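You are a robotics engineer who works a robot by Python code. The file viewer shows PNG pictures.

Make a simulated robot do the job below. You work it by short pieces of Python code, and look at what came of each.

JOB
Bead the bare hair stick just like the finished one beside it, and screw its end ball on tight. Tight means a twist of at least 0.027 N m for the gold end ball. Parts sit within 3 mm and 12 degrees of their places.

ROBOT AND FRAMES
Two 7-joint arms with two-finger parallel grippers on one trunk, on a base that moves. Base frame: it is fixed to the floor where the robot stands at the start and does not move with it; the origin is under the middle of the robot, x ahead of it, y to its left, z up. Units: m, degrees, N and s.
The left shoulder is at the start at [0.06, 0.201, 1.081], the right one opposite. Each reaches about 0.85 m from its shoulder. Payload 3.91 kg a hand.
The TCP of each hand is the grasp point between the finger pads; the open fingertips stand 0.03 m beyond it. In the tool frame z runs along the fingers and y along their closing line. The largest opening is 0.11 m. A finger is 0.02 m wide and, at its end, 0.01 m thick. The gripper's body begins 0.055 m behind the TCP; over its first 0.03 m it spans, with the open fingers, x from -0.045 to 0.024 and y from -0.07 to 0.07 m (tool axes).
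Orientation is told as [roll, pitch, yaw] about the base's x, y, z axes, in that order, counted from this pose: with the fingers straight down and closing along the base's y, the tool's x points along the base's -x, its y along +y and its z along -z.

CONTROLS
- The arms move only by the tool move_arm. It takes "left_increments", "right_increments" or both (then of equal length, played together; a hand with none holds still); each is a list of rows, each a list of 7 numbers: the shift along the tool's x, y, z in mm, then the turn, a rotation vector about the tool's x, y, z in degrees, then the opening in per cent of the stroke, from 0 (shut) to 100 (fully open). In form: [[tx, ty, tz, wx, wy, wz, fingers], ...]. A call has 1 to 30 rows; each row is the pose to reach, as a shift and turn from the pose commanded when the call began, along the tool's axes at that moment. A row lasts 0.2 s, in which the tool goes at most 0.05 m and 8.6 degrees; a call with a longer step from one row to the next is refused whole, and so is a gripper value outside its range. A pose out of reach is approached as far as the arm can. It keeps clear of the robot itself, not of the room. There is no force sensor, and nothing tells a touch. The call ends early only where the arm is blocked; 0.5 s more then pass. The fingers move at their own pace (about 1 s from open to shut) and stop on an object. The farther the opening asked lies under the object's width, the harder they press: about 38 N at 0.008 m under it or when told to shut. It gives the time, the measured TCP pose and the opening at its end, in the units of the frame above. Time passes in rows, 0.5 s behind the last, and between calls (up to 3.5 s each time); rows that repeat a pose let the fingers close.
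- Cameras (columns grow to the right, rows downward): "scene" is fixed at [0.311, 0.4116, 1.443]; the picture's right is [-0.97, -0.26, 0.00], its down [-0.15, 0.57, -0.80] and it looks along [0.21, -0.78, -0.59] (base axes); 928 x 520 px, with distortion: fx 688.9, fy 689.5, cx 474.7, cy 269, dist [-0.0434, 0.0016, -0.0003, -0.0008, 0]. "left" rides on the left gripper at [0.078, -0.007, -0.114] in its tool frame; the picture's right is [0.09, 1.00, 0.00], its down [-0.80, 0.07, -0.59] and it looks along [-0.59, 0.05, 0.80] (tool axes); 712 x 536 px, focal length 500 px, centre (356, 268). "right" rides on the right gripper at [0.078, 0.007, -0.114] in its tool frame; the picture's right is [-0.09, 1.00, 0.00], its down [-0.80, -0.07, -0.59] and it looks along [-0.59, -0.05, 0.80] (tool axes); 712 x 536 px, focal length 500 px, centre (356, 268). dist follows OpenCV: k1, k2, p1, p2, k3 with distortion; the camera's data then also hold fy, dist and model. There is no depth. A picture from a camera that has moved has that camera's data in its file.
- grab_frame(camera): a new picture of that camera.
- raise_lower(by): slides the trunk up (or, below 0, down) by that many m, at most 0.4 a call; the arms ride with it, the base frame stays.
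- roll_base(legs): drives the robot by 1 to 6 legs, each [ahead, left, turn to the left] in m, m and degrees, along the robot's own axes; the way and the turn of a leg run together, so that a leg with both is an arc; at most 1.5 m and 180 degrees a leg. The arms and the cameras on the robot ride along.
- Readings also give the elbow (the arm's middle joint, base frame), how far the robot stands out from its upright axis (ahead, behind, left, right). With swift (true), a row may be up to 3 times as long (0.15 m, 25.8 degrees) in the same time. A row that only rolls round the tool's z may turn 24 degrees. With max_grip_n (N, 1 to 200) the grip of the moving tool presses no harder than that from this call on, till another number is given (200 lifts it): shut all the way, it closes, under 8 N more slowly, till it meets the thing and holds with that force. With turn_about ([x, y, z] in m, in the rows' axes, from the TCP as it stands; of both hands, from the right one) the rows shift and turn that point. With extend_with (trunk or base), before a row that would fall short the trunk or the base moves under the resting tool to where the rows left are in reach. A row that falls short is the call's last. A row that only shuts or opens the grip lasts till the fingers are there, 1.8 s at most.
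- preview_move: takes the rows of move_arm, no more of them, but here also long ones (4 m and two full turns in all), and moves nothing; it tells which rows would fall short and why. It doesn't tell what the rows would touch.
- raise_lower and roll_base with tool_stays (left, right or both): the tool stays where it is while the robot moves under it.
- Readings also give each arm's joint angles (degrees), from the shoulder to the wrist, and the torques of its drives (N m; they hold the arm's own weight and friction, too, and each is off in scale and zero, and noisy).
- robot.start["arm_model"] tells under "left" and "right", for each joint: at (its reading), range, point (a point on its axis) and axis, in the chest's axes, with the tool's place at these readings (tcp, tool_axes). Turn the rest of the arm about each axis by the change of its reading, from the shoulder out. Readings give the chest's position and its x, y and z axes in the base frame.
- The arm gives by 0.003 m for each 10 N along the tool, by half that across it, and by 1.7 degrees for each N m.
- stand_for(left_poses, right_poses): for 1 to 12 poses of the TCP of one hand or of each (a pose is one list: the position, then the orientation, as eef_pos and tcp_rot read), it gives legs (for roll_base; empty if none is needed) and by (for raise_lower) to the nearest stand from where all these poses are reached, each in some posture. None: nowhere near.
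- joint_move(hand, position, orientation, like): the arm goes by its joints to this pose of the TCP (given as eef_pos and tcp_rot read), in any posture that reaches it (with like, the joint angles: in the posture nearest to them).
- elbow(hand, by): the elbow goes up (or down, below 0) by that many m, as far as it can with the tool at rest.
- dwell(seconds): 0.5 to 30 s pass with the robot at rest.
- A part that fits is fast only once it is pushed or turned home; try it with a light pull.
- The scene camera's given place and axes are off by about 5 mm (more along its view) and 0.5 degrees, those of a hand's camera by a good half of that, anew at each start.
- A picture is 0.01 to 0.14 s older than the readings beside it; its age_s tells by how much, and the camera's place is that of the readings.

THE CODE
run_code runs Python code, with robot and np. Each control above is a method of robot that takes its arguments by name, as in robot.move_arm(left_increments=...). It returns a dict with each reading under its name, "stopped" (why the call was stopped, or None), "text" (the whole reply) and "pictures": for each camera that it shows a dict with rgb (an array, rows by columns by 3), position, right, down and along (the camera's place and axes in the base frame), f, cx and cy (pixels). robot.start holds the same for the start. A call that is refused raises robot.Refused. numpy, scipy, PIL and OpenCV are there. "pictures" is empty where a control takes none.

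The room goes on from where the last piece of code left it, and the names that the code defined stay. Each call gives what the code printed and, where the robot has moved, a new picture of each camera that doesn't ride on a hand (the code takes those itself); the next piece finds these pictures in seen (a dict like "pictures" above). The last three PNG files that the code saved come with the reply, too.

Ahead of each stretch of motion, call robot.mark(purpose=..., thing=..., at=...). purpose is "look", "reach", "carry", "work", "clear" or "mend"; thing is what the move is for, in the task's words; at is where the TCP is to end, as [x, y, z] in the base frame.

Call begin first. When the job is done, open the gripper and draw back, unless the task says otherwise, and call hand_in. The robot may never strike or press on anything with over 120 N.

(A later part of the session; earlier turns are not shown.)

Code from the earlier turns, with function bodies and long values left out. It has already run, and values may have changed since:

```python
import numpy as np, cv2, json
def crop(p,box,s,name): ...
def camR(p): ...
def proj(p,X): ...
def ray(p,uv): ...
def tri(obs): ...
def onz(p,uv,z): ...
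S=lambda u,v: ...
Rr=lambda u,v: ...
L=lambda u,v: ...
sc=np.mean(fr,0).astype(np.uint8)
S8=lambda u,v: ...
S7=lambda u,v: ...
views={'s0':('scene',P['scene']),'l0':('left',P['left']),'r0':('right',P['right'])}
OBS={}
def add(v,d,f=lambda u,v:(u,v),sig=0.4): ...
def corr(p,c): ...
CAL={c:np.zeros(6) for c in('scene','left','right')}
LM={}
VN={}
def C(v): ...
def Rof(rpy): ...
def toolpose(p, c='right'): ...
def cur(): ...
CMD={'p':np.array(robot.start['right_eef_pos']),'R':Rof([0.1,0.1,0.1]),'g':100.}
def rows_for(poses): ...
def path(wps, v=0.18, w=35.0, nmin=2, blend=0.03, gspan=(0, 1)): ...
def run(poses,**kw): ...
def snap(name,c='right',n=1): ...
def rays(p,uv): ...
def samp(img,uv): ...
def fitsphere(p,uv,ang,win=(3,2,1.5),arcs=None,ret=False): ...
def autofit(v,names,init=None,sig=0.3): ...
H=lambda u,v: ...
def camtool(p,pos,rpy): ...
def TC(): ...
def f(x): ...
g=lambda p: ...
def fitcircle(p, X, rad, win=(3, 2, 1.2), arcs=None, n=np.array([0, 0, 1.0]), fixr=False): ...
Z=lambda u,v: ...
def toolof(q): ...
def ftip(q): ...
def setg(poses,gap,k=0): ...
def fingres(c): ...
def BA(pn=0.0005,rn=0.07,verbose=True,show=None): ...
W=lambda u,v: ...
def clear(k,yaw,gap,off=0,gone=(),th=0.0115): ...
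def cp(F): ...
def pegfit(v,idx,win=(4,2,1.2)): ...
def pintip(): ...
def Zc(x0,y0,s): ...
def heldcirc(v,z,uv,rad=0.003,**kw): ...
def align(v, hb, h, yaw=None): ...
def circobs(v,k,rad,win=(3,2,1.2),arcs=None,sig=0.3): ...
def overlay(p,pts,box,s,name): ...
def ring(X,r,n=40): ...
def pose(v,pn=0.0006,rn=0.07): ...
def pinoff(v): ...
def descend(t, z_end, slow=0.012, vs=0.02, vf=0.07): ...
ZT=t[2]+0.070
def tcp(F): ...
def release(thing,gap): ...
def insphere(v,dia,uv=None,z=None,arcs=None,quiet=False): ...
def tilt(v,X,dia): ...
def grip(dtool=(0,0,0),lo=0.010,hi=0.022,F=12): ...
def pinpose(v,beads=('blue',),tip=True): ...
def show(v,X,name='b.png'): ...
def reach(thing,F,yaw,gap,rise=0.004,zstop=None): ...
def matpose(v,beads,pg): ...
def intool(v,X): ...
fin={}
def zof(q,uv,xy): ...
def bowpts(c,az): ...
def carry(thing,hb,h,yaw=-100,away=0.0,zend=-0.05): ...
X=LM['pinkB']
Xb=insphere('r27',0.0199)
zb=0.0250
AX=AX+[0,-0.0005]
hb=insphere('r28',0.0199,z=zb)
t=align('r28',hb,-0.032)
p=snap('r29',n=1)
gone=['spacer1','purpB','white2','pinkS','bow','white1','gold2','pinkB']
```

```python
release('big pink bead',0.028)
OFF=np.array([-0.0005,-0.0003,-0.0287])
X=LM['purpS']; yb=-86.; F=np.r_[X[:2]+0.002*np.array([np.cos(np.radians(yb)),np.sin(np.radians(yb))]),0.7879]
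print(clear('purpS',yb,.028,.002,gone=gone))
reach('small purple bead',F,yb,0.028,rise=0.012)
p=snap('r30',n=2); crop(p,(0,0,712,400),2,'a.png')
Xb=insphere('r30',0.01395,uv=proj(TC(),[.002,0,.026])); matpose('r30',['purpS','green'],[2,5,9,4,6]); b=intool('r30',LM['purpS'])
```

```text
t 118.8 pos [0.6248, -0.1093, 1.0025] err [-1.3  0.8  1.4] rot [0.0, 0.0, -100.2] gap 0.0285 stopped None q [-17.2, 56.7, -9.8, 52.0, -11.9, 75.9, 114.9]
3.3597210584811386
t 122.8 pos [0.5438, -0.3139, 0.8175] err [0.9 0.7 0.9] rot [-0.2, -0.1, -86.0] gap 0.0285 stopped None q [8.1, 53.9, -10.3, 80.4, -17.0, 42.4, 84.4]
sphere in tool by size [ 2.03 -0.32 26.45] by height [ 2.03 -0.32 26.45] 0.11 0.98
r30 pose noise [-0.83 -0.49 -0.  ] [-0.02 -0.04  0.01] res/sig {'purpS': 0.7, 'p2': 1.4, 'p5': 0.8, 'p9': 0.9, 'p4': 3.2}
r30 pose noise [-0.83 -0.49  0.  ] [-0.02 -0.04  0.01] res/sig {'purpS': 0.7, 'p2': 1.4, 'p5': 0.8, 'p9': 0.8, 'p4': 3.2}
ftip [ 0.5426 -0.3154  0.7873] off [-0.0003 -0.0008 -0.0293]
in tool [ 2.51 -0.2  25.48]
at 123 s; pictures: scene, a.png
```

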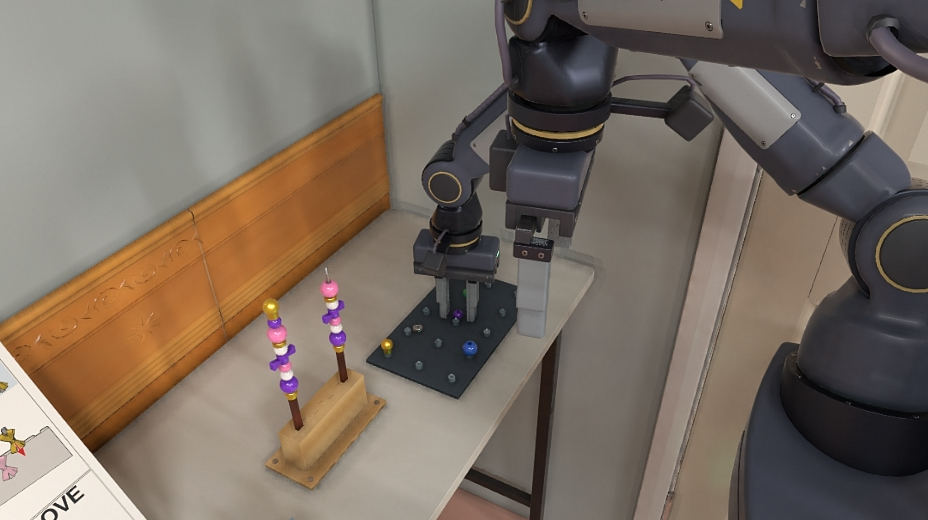

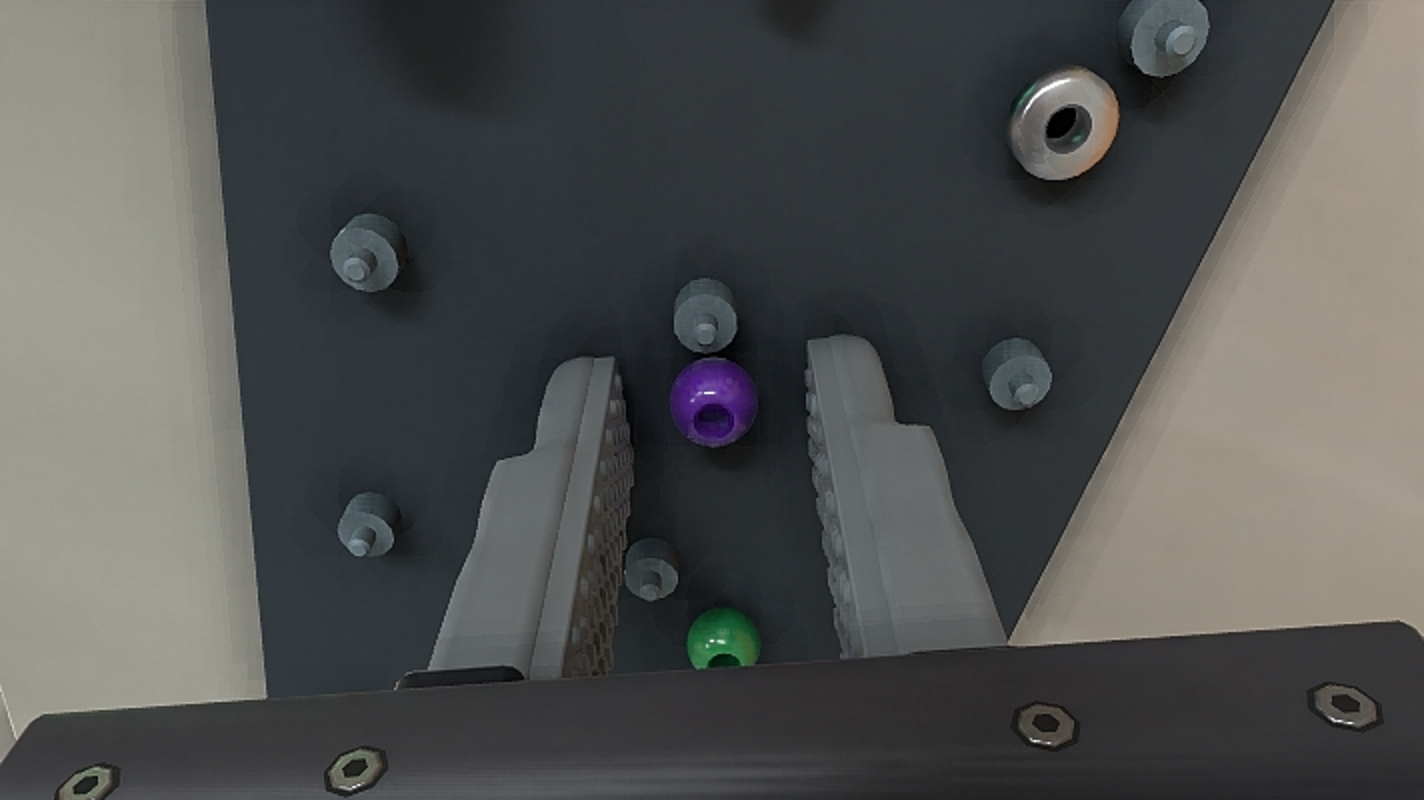

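```python
zb=0.0257
grip()
p=snap('r30b',n=2); hb=insphere('r30b',0.01395,uv=proj(TC(),b),z=zb); tilt('r30b',hb,0.014)
carry('small purple bead',hb,0.018,away=-0.004,zend=-0.016)
p=snap('r31',n=3); hb=insphere('r31',0.01395,uv=proj(TC(),hb),z=zb); tilt('r31',hb,0.014)
pinpose('r31',('blue','green')); print('corr',(align('r31',hb,0)-CMD['p'])*1e3); show('r31',hb)
```

```text
t 124.7 pos [0.544, -0.3134, 0.8176] err [1.1 1.2 1. ] rot [0.0, 0.1, -86.0] gap 0.0134 stopped None q [8.3, 53.9, -10.0, 80.3, -16.8, 42.5, 84.1]
sphere in tool by size [ 1.87 -0.04 25.55] by height [ 1.79 -0.04 25.7 ] 0.18 0.96
tilt [1.2 0.3] 0.23 0.75
t 128.9 pos [0.6254, -0.1122, 1.0527] err [-0.   0.   1.8] rot [-0.1, -0.3, -100.2] gap 0.0133 stopped None q [-18.6, 55.0, -10.2, 46.3, -11.6, 83.7, 114.2]
sphere in tool by size [-0.18 -0.25 29.82] by height [ 2.09 -0.06 25.7 ] 0.2 0.89
tilt [ 0.2 -0.8] 0.3 0.72
r31 pose noise [-0.14  0.21  0.67] [-0.   -0.01 -0.01] res/sig {'scr1': 0.4, 'scr3': 0.6, 'blue': 0.4, 'green': 1.6}
tip fit [-0.43 -0.43  0.  ] 0.16 0.97
r31 pose noise [ 0.29 -0.49  0.29] [-0.11 -0.06 -0.02] res/sig {'scr1': 0.6, 'scr3': 1.0, 'blue': 0.3, 'tip': 0.6}
corr [ -0.6335  -0.7499 -18.7737]
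at 129 s; pictures: scene, b.png
```

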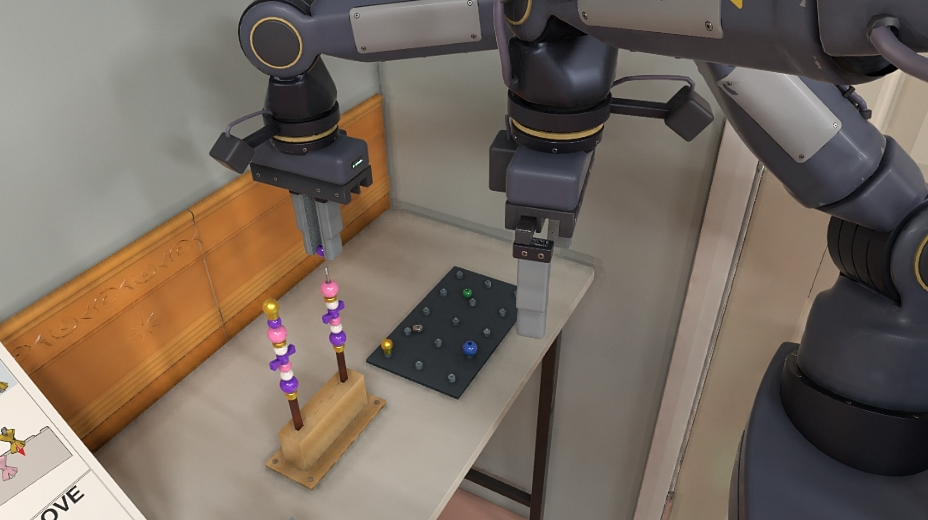

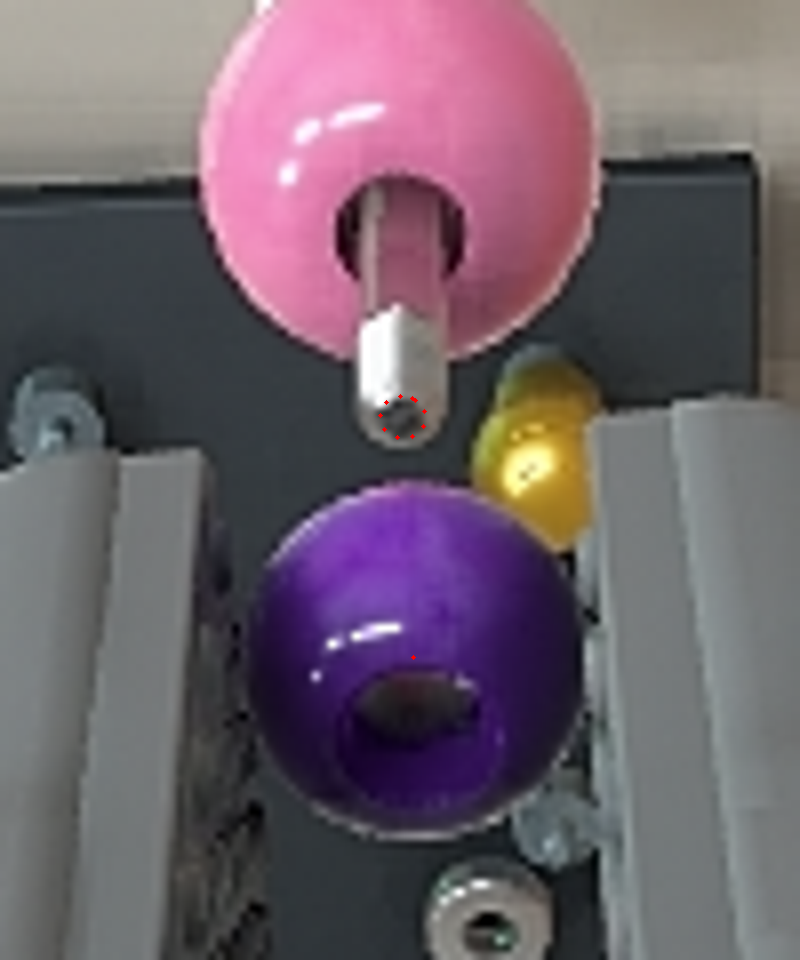

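```python
hb[0]=0.0018
t=align('r31',hb,-0.0162)
r=run(descend(t,t[2],slow=0.022,vs=0.03))
p=snap('r32',n=1); crop(p,(206,60,506,330),3,'a.png')
crop(views['r9'][1],(625,150,712,240),11,'b.png')
s=snap('s32','scene',n=6); crop(s,(370,330,404,366),26,'c.png')
```

```text
t 130.7 pos [0.6254, -0.1118, 1.0172] err [0.5 0.9 1.2] rot [-0.1, -0.3, -100.2] gap 0.0133 stopped None q [-17.8, 56.1, -10.5, 50.5, -11.5, 78.3, 114.5]
at 131 s; pictures: scene, a.png, b.png, c.png
```

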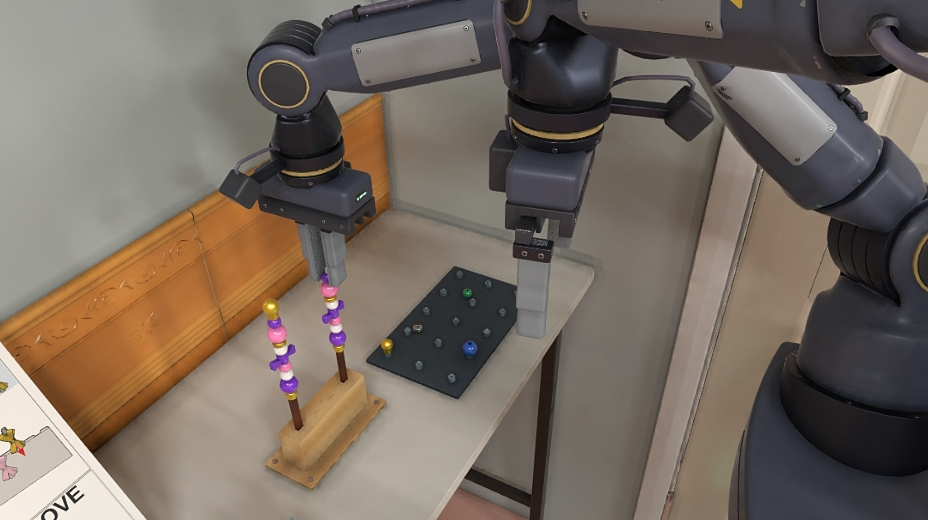

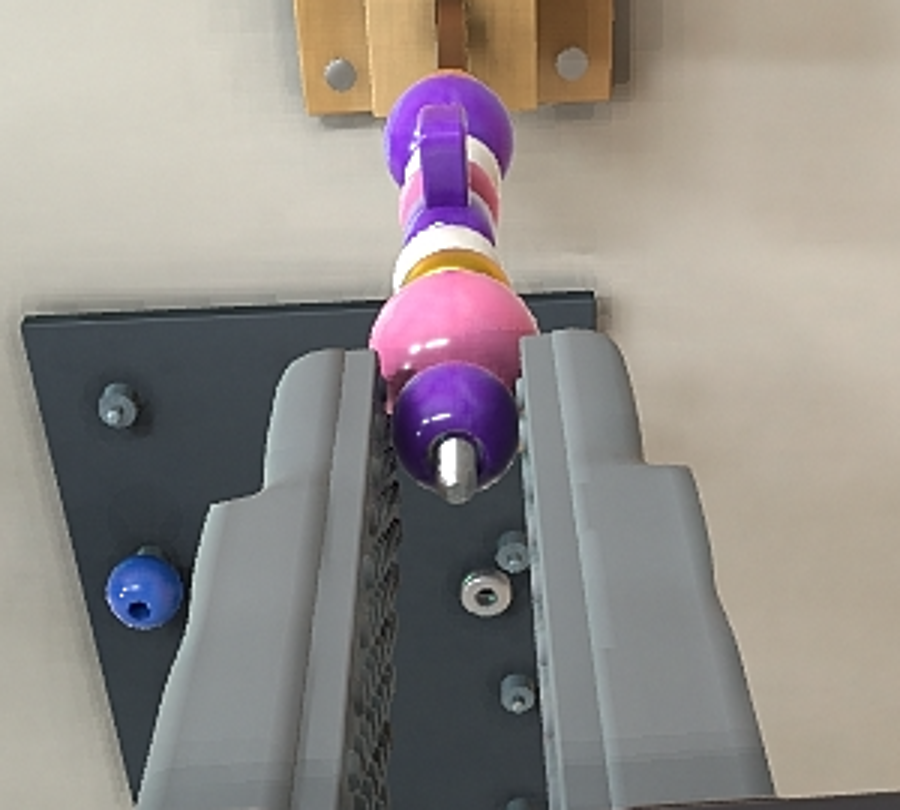

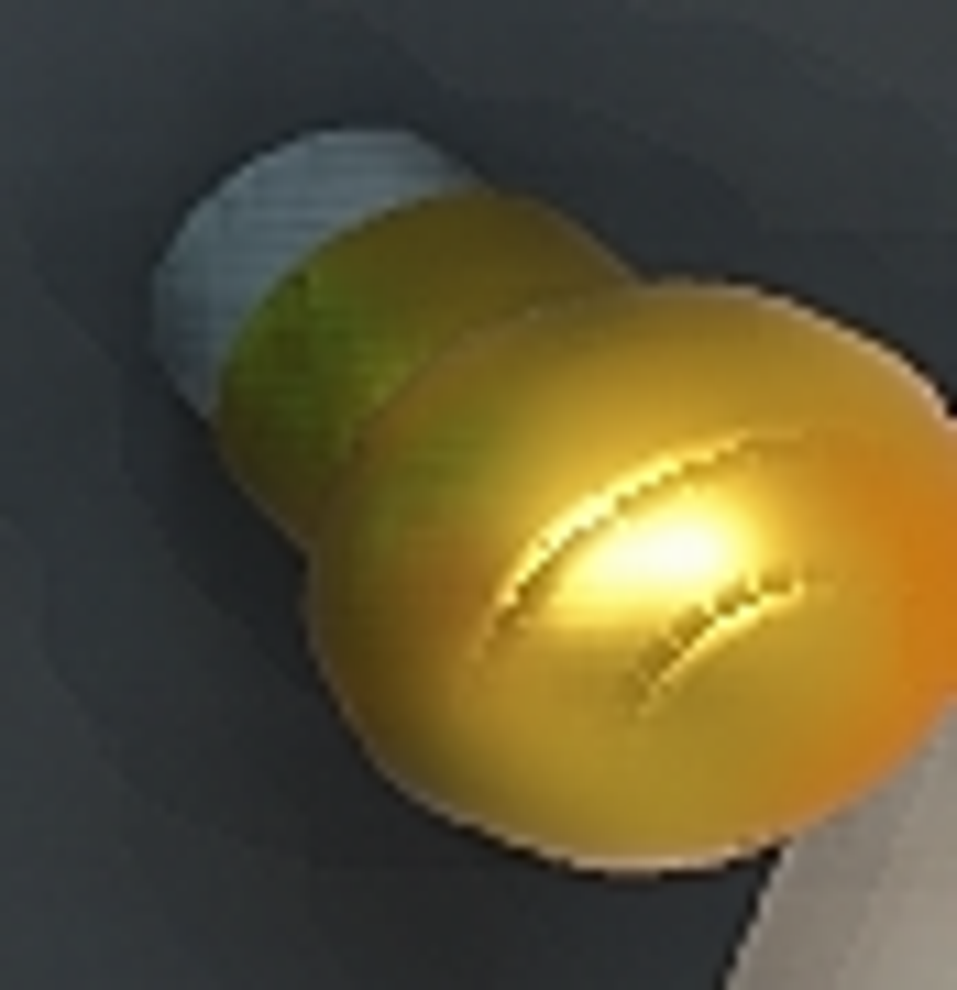

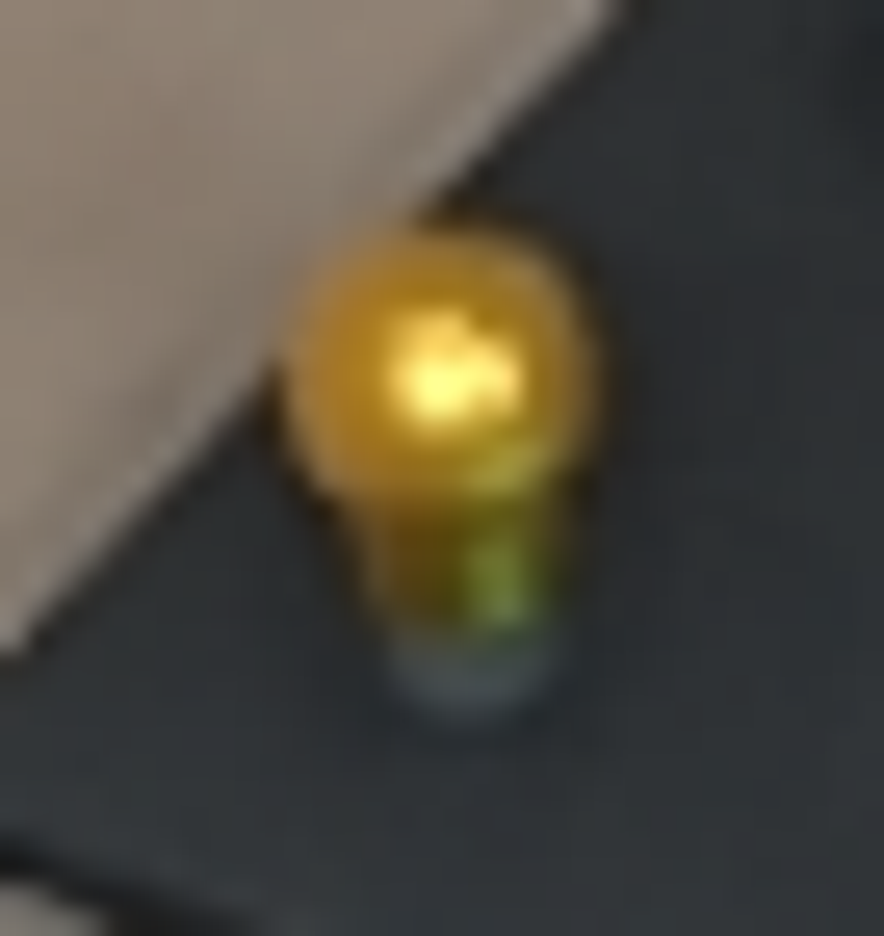

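```python
release('small purple bead',0.028)
p=snap('r32b'); crop(p,(256,60,456,280),4,'b.png')
X=LM['ball']; FB=np.array([X[0],X[1],X[2]-0.005])
robot.mark(purpose='reach',thing='gold end ball',at=tcp(FB))
c=CMD['p']; w1=c-CMD['R'][:,0]*0.035+[0,0,0.012]
ps=path([(w1,-96,0.028),(cp([X[0],X[1]+0.012,0.975]),-20,0.028),(cp([X[0],X[1],0.935]),58,0.028)],v=0.10,w=38,blend=0.015)
print(len(ps),robot.preview_move(right_increments=rows_for(ps))['text'])
r=run(ps)
p=snap('r33',n=2); crop(p,(0,0,712,400),2,'a.png')
```

```text
t 132.3 pos [0.6249, -0.1113, 1.017] err [0.  1.4 1. ] rot [-0.1, -0.3, -100.2] gap 0.0283 stopped None q [-17.8, 55.9, -10.5, 50.8, -11.5, 78.2, 114.5]
29 every row is in reach
t 138.6 pos [0.6114, -0.2129, 0.9646] err [-1.4 -0.1  0.9] rot [-0.1, 0.0, 58.0] gap 0.0283 stopped None q [6.9, 52.3, 18.5, 62.4, -36.7, 72.3, -39.9]
at 139 s; pictures: scene, b.png, a.png
```

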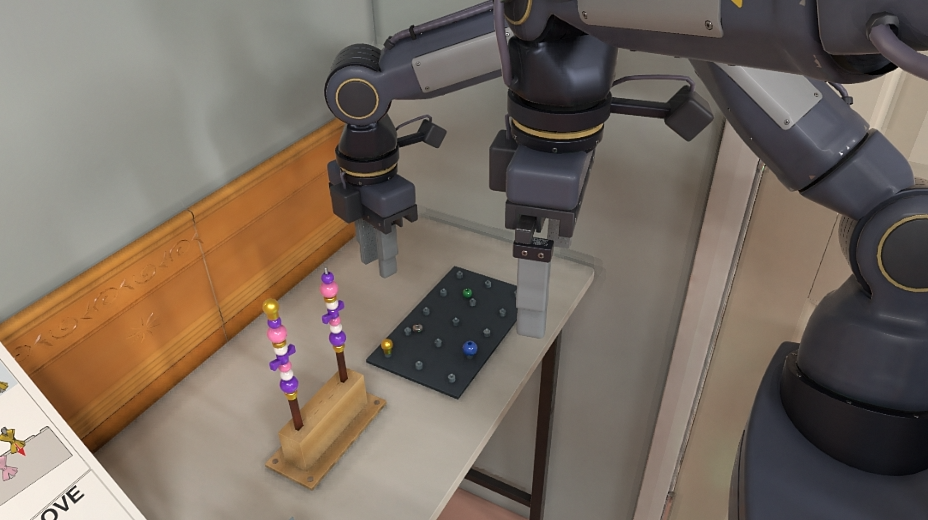

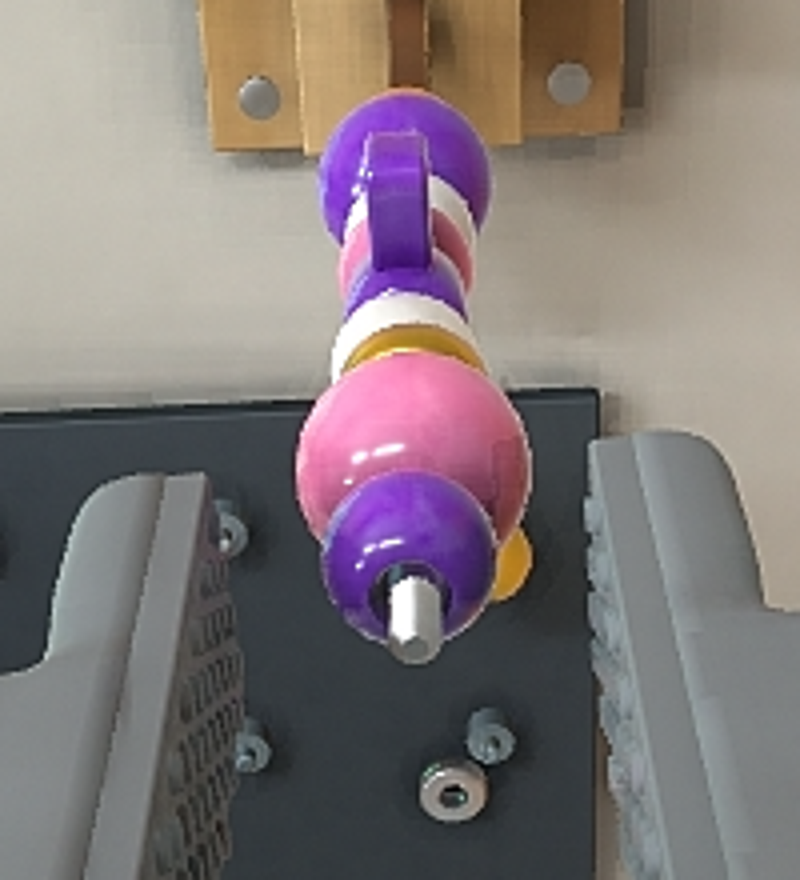

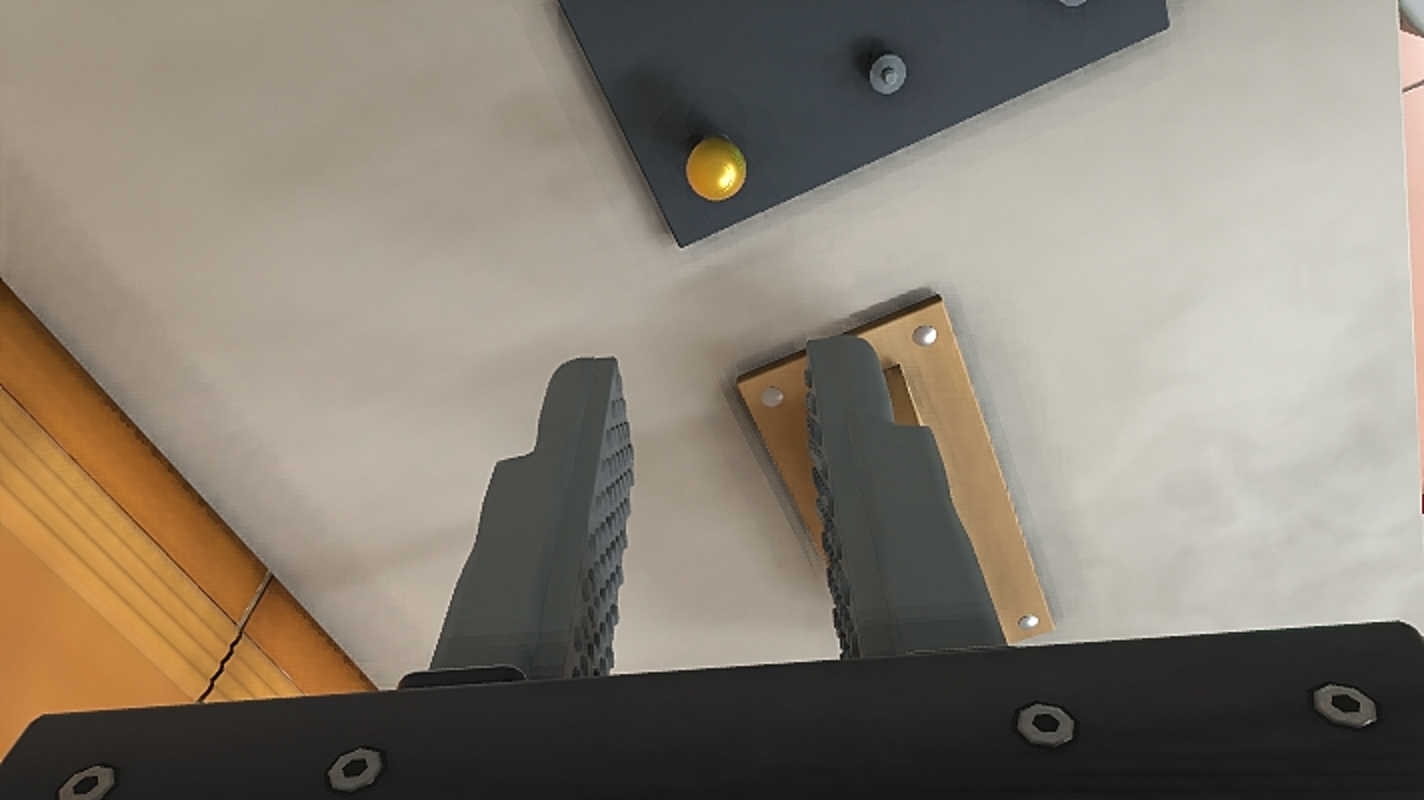

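```python
autofit('r33',['ball']); circobs('r33','scr1',0.0035,win=(4,2,1.2)); circobs('r33','scr3',0.0035,win=(4,2,1.2)); circobs('r33','scr2',0.0035,win=(4,2,1.2))
for k in list(OBS):
    if k[1]=='tip' and k[0] not in('s0','r5','r6'): OBS[k]=(OBS[k][0],0.5)
BA(verbose=False); print({c:(np.round(CAL[c][:3]*1e3,2),np.round(np.degrees(CAL[c][3:]),3)) for c in CAL}); print({k:LM[k] for k in('tip','collarT','ball','p6','scr1','scr3')})
print('off',ftip(C('r33'))-CMD['p'])
```

```text
r33 ball [357.64  84.27] shift [-0.6  0.8] dia 15.66 res 0.18 0.99
r33 scr1 [0.68 0.19 0.  ] 7.27 0.2 0.92
r33 scr3 [0.94 1.56 0.  ] 6.79 0.11 1.0
r33 scr2 [-2.   0.8  0. ] 4.34 0.11 0.71
{'scene': (array([-2.82,  4.16,  0.41]), array([-0.249, -0.465, -0.236])), 'left': (array([ 0.97, -1.13, -0.81]), array([-0.09 ,  0.129,  0.037])), 'right': (array([-0.9 , -0.57, -0.04]), array([ 0.11 , -0.019,  0.235]))}
{'tip': array([ 0.6253, -0.1104,  1.004 ]), 'collarT': array([ 0.6253, -0.1108,  0.8886]), 'ball': array([ 0.6124, -0.213 ,  0.8039]), 'p6': array([ 0.5524, -0.251 ,  0.7909]), 'scr1': array([ 0.5945, -0.1281,  0.7846]), 'scr3': array([ 0.6453, -0.1395,  0.785 ])}
off [-0.0005 -0.0004 -0.0312]
at 139 s; pictures: none, as the robot has not moved
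```

```python
OBS[('r33','scr2')]=(np.array(H(1028,621.5)),0.5)
BA(verbose=False); print({c:(np.round(CAL[c][:3]*1e3,2),np.round(np.degrees(CAL[c][3:]),3)) for c in CAL}); print({k:LM[k] for k in('tip','collarT','ball','p6','scr1','scr3','scr2')})
o=ftip(C('r33'))-CMD['p']; print('off',o)
OFF=np.array([o[0]+0.0002,o[1],-0.0298])
X=LM['ball']; FB=np.array([X[0],X[1],X[2]-0.005])
ps=path([(cp([X[0],X[1],0.88]),77,0.028),(cp(FB),77,0.028)],v=0.10,w=35)
ps=ps[:-1]+[((ps[-2][0]+3*ps[-1][0])/4,ps[-1][1],ps[-1][2]),ps[-1]]
r=run(ps); print(r['right_joint torques'])
p=snap('r34',n=3); crop(p,(0,0,712,400),2,'a.png'); crop(p,(296,150,416,270),8,'b.png')
Xb=insphere('r34',0.0159,arcs=[(320,220)]); print(ftip(C('r34')))
```

```text
{'scene': (array([-2.73,  3.92, -0.37]), array([-0.261, -0.466, -0.206])), 'left': (array([ 0.79, -1.06, -0.87]), array([-0.113,  0.137,  0.093])), 'right': (array([-0.9 , -0.57, -0.03]), array([ 0.113, -0.018,  0.229]))}
{'tip': array([ 0.6253, -0.1103,  1.0042]), 'collarT': array([ 0.6253, -0.1108,  0.8888]), 'ball': array([ 0.6124, -0.213 ,  0.8039]), 'p6': array([ 0.5524, -0.251 ,  0.7908]), 'scr1': array([ 0.5945, -0.1281,  0.7845]), 'scr3': array([ 0.6453, -0.1395,  0.7849]), 'scr2': array([0.6239, 0.0007, 0.7839])}
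off [-0.0005 -0.0004 -0.0312]
t 141.1 pos [0.6127, -0.2124, 0.8293] err [-0.1  0.2  0.6] rot [0.1, 0.0, 77.0] gap 0.0283 stopped None q [11.4, 64.9, 17.4, 63.5, -42.8, 59.2, -56.3]
[-6.2, -17.62, 3.74, -3.92, -0.05, 0.03, -0.01]
sphere in tool by size [-1.28  0.15 24.66] by height [-1.28  0.15 24.66] 0.22 0.97
[ 0.6125 -0.2142  0.7971]
at 141 s; pictures: scene, a.png, b.png
```

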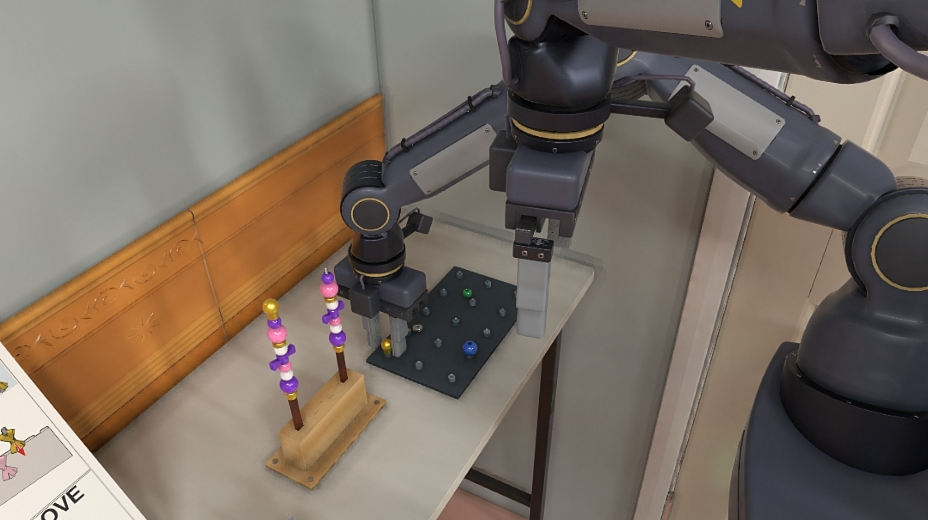

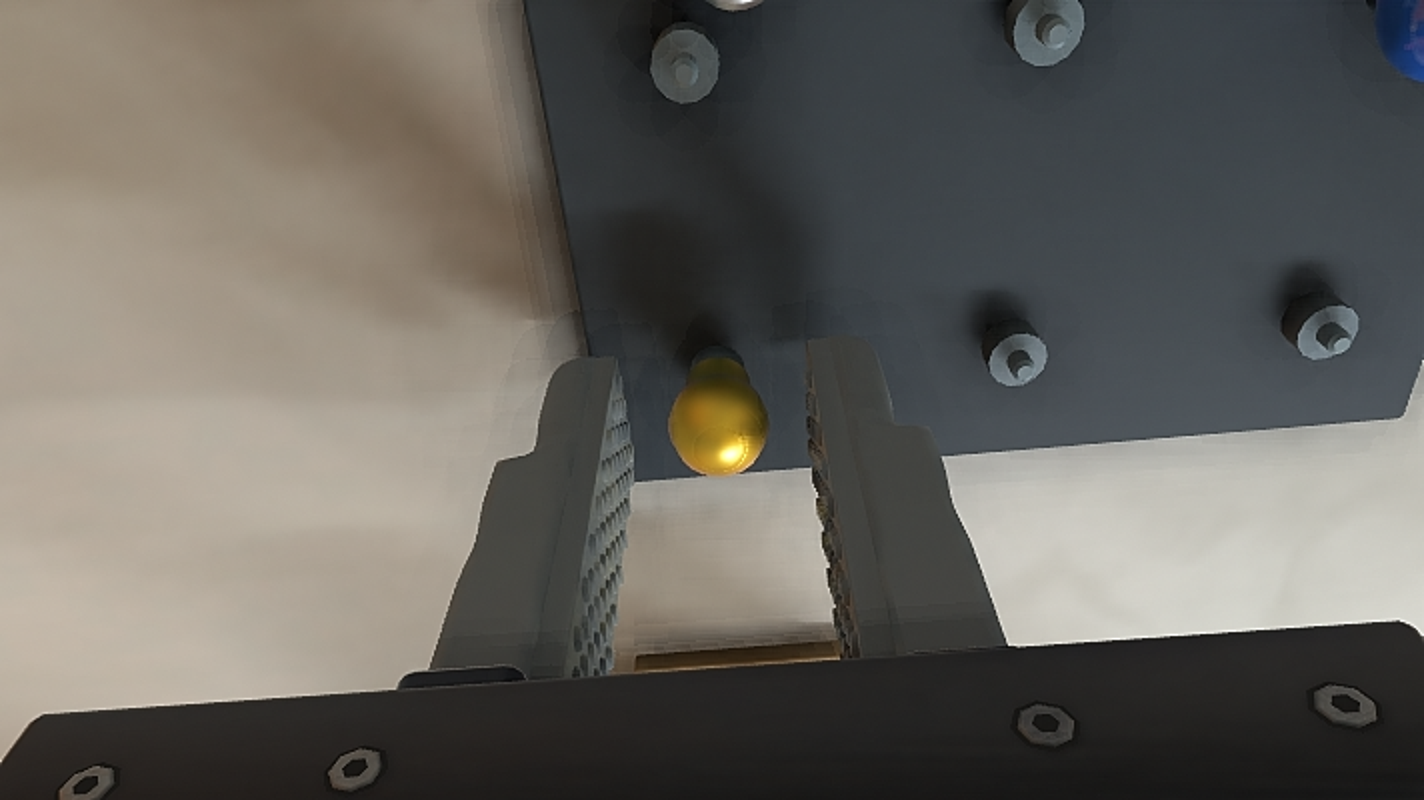

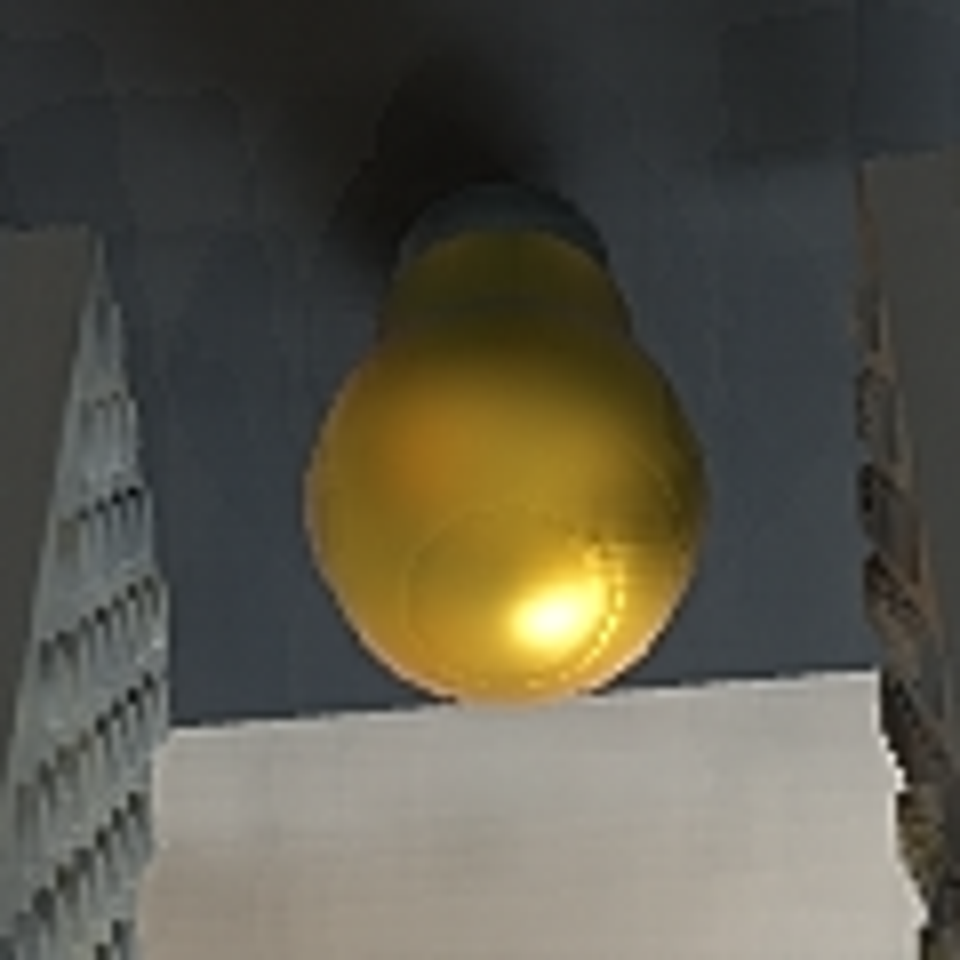

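```python
st=(LM['p6']-LM['p3'])/3; st[2]=0
LM['p11']=LM['p6']+st; LM['p12']=LM['p2']+2*st
pegfit('r27',[12]); pegfit('r33',[11]); pegfit('r31',[11]); pegfit('r26',[12],(5,3,1.5)) 
OBS.pop(('r26','p12'),None); OBS.pop(('r31','p11'),None)
matpose('r34',[],[6,10,11,12])
u,a_,m,fr=fitsphere(C('r34'),proj(C('r34'),LM['ball']),np.arcsin(.008/.16),arcs=[(320,220)]); OBS[('r34','ball')]=(u,0.3)
BA(verbose=False); print({c:(np.round(CAL[c][:3]*1e3,2),np.round(np.degrees(CAL[c][3:]),3)) for c in CAL}); print({k:LM[k] for k in('tip','ball','p6','p11','p12')},VN['r34'])
b=intool('r34',LM['ball']); print(ftip(C('r34'))-CMD['p']); insphere('r34',0.0159,z=b[2],arcs=[(320,220)])
print(np.round(fingres(CAL['right']),1))
```

```text
r31 p11 bad [ 0.14   -0.0608  0.    ] 9.606262390691628 0.12166013438629773 0.7638888888888888
r34 pose noise [ 0.24  0.5  -0.81] [-0.02 -0.01  0.06] res/sig {'p10': 0.9, 'p11': 0.9, 'p12': 0.6}
r34 pose noise [ 0.24  0.5  -0.8 ] [-0.02 -0.01  0.06] res/sig {'p10': 0.9, 'p11': 0.9, 'p12': 0.6}
ftip [ 0.6123 -0.2141  0.7981] off [-0.0005 -0.0015 -0.0306]
{'scene': (array([-2.65,  3.95, -0.44]), array([-0.262, -0.471, -0.217])), 'left': (array([ 0.83, -1.08, -0.82]), array([-0.106,  0.136,  0.083])), 'right': (array([-0.85, -0.54, -0.05]), array([ 0.121, -0.027,  0.222]))}
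{'tip': array([ 0.6253, -0.1103,  1.0041]), 'ball': array([ 0.6124, -0.2131,  0.8038]), 'p6': array([ 0.5525, -0.251 ,  0.7907]), 'p11': array([ 0.5636, -0.2021,  0.7904]), 'p12': array([ 0.5146, -0.1911,  0.7903])} [ 0.0002  0.0004 -0.0005 -0.0003  0.0001  0.0003]
in tool [-0.96  0.18 24.02]
[-0.0004 -0.0014 -0.0309]
sphere in tool by size [-1.26  0.16 24.63] by height [-0.91  0.19 24.02] 0.22 0.97
[-0.2 -0.1  0.3 -0.3 -0.5 -0.3 -0.2  0.5 -0.6 -0.  -0.2  0.4  0.1  0.4  0.1  0.1 -0.2 -0.2  0.  -0.4]
at 141 s; pictures: none, as the robot has not moved
```

```python
grip((-0.001,0.0002,0),lo=0.013,hi=0.0175,F=10)
p=snap('r34b',n=3); matpose('r34b',[],[6,10,11,12]); zb=0.030-(LM['ball'][2]-ftip(C('r34b'))[2]); print(zb)
hb=insphere('r34b',0.0159,z=zb,arcs=[(320,220)]); crop(p,(296,150,416,270),8,'a.png')
Y0=168.; T=np.r_[np.array([0.6256,-0.1100])-(Rof([0,0,Y0])@hb)[:2],ZT+0.027]; c=CMD['p']
robot.mark(purpose='carry',thing='gold end ball',at=[0.6253,-0.1103,1.04])
ps=path([(c+[0,0,0.075],77,0),(np.r_[c[:2]+[0.002,0.012],ZT-0.01],108,0),(T+[-0.003,-0.025,0.018],152,0),(T+[0,0,0.018],Y0,0),(T,Y0,0)],v=0.13,w=38,blend=0.012)
print(len(ps),robot.preview_move(right_increments=rows_for(ps))['text'])
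r=run(ps); print(r['right_joint torques'],r.get("right joints allow a turn about the tool's z of"))
p=snap('r35',n=3); crop(p,(0,0,712,400),2,'a.png'); crop(p,(296,120,416,260),8,'b.png')
```

```text
t 142.6 pos [0.6126, -0.2114, 0.8299] err [-0.2  0.2  1.2] rot [-0.1, -0.1, 76.9] gap 0.0148 stopped None q [11.2, 64.7, 17.2, 64.0, -42.9, 58.9, -55.9]
r34b pose noise [-0.2  -0.17  1.16] [ 0.   -0.03 -0.  ] res/sig {'p10': 0.5, 'p11': 0.7, 'p12': 0.4}
r34b pose noise [-0.2  -0.17  1.15] [ 0.   -0.03 -0.  ] res/sig {'p10': 0.5, 'p11': 0.7, 'p12': 0.4}
ftip [ 0.6118 -0.2127  0.7979] off [-0.0009 -0.0011 -0.0308]
0.0241208905080795
sphere in tool by size [-0.99 -0.06 25.47] by height [-0.22  0.   24.12] 0.36 0.92
22 every row is in reach
t 147.3 pos [0.6257, -0.1086, 1.0608] err [-0.1  1.4  0.9] rot [-0.1, 0.0, 167.7] gap 0.0147 stopped None q [-2.0, 58.2, 36.3, 45.3, -48.2, 92.6, -139.9]
[-6.09, -17.6, 3.77, -3.78, -0.02, -0.01, 0.04] [330.0, -30.0]
at 147 s; pictures: scene, a.png, b.png
```

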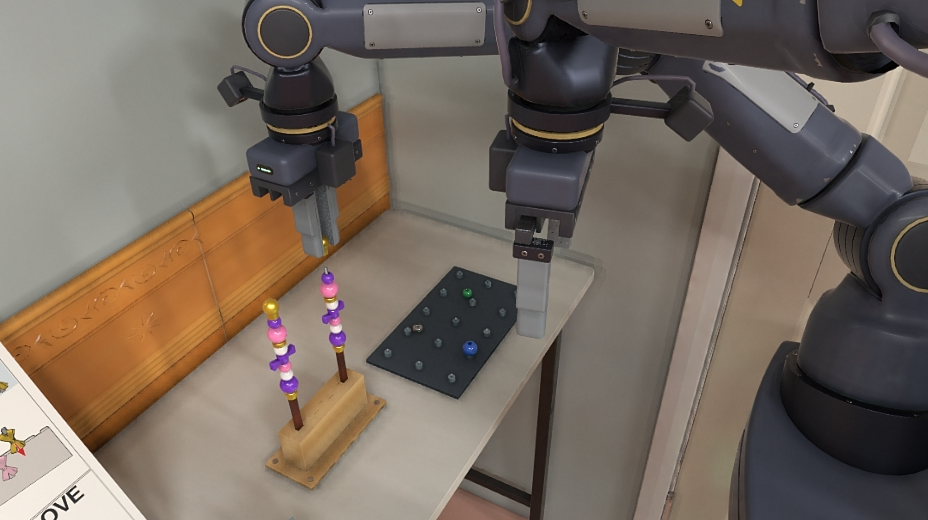

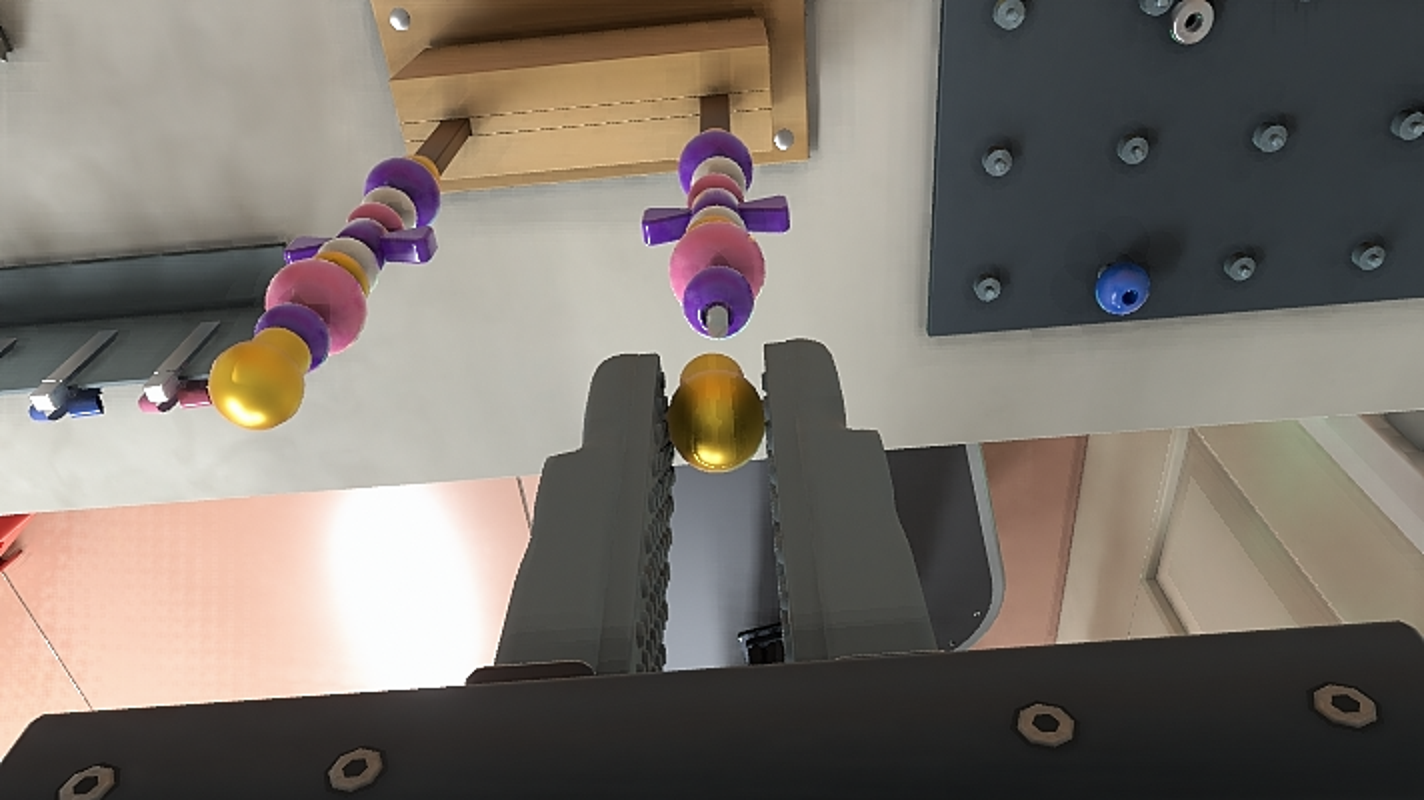

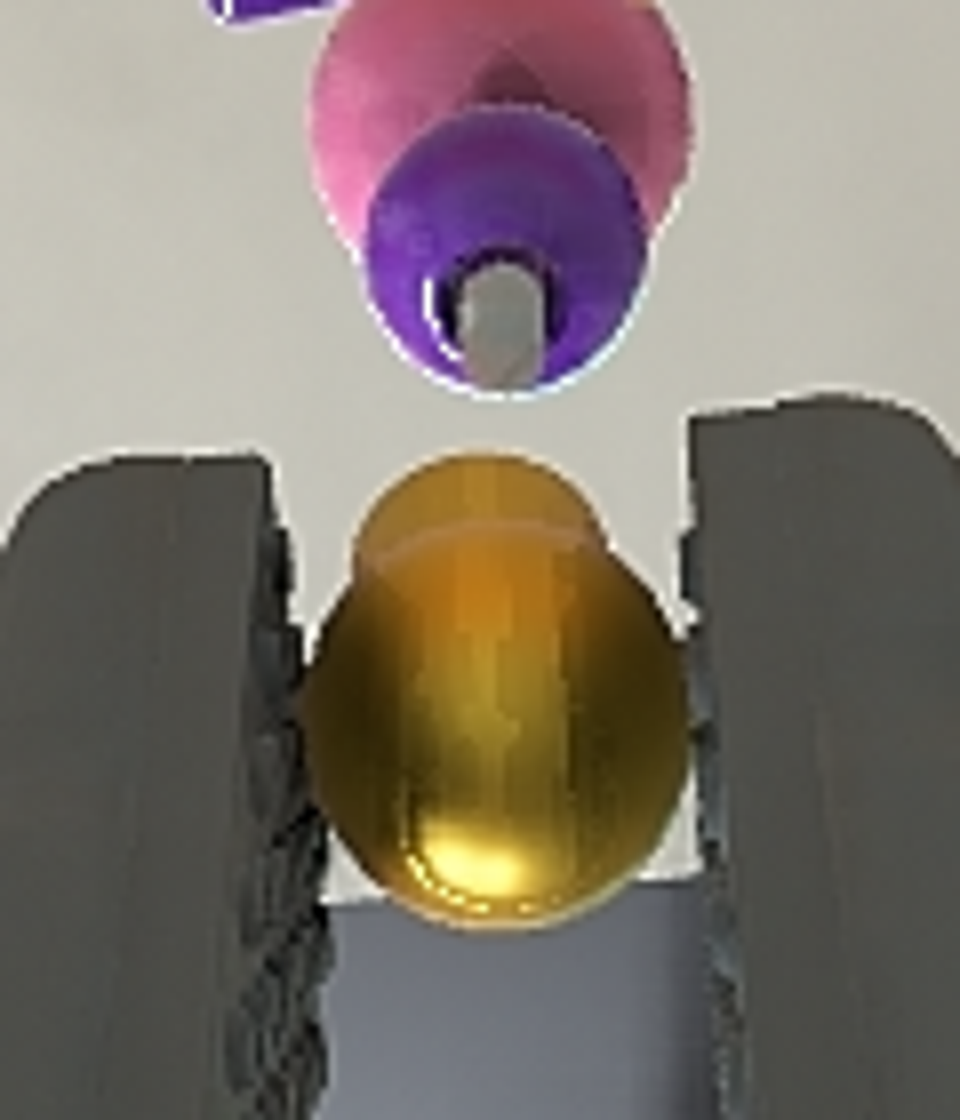

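```python
matpose('r35',['blue'],[1,2,5,6,11,12]); circobs('r35','scr1',0.0035); pose('r35')
q=C('r35'); pt,Rt=toolof(q); print('tool z',Rt[:,2])
t=TC(); t['rgb']=q['rgb']
hb=insphere('r35',0.0159,z=zb,arcs=[(320,220)])
Nb,rn,m,fr=fitcircle(t,hb+[0,-.0005,0.0124],0.0053,arcs=[(185,355)]); print('neck',Nb*1e3,rn*2e3,m,fr)
t34=TC(); t34['rgb']=views['r34'][1]['rgb']; b34=insphere('r34',0.0159,z=0.02402,arcs=[(320,220)])
N34,r34,m,fr=fitcircle(t34,b34+[0,0,0.0124],0.0053,arcs=[(185,355)]); print('neck on peg',(N34-b34)*1e3,r34*2e3,m,fr)
t34b=TC(); t34b['rgb']=views['r34b'][1]['rgb']; b34b=insphere('r34b',0.0159,z=zb,arcs=[(320,220)])
N34b,r34b,m,fr=fitcircle(t34b,b34b+[0,0,0.0124],0.0053,arcs=[(185,355)]); print('neck gripped',(N34b-b34b)*1e3,r34b*2e3,m,fr)
print('now',(Nb-hb)*1e3)
# model stick
u,a_,m,fr=fitsphere(q,H(257,385),np.arcsin(.008/.205),arcs=[(10,250)]); print(u,m,fr,'dist by size',.00795/np.sin(a_))
qs=C('s0'); qs['rgb']=sc; us,a2,m,fr=fitsphere(qs,fin['ball'],.008/.70,win=(2,1.5,1.2),arcs=[(130,400)]); print(us,m,fr)
MB,e=tri([(q,u),(qs,us)]); print('model ball',MB,e,np.linalg.norm(MB-q['position']))
u,a_,m,fr=fitsphere(q,H(718,301),np.arcsin(.007/.2)); print('our purple',zof(q,u,LM['tip']),.00695/np.sin(a_),q['position']+ray(q,u)*.00695/np.sin(a_))
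overlay(q,np.r_[ring(LM['tip'],.001,10),ring(LM['tip']-[0,0,.001],.002,14),ring(LM['tip']-[0,0,.007],.002,14),ring(pt+Rt@Nb,rn,24)],(326,130,396,240),12,'b.png')
```

```text
r35 pose noise [ 0.01 -0.17 -0.44] [0.03 0.01 0.04] res/sig {'blue': 0.2, 'p1': 0.4, 'p2': 0.3, 'p5': 0.5, 'p6': 0.3, 'p11': 0.9, 'p12': 0.4}
r35 pose noise [ 0.01 -0.18 -0.44] [0.03 0.01 0.04] res/sig {'blue': 0.2, 'p1': 0.5, 'p2': 0.3, 'p5': 0.5, 'p6': 0.3, 'p11': 0.9, 'p12': 0.5}
ftip [ 0.6251 -0.1098  1.0307] off [-0.0007  0.0003 -0.0292]
r35 scr1 [-0.34  0.3   0.  ] 7.34 0.2 1.0
r35 pose noise [ 0.05 -0.32 -0.37] [ 0.04 -0.    0.09] res/sig {'blue': 0.4, 'p1': 0.4, 'p2': 0.3, 'p5': 0.3, 'p6': 0.3, 'p11': 0.8, 'p12': 0.4, 'scr1': 1.3}
tool z [-0.0015  0.0016 -1.    ]
sphere in tool by size [-1.26 -0.21 26.26] by height [-0.04 -0.11 24.12] 0.43 0.92
neck [ 0.1938 -0.6386 36.5209] 10.882390478490656 0.10440444486187449 0.9714285714285714
sphere in tool by size [-1.26  0.16 24.63] by height [-0.91  0.19 24.02] 0.22 0.97
neck on peg [ 0.4063  0.0547 12.4   ] 10.894247125394127 0.19265343749931954 0.9428571428571428
sphere in tool by size [-0.99 -0.06 25.47] by height [-0.22  0.   24.12] 0.36 0.92
neck gripped [ 0.4073 -0.6393 12.4   ] 10.762138594281735 0.166272450876045 0.9142857142857143
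now [ 0.2337 -0.5265 12.4   ]
[127.9293 192.5587] 0.12045175019692478 0.9666666666666667 dist by size 0.2028761976066376
[270.3223 306.2402] 0.22214916977836013 0.8823529411764706
model ball [ 0.6438 -0.028   1.0113] [array([-0.2, -0.1]), array([ 0.1, -0. ])] 0.20195330566262826
our purple (np.float64(0.9906994394565819), array([-0. , -0.1])) 0.2050391425448133 [ 0.6232 -0.1099  0.9858]
at 147 s; pictures: b.png
```

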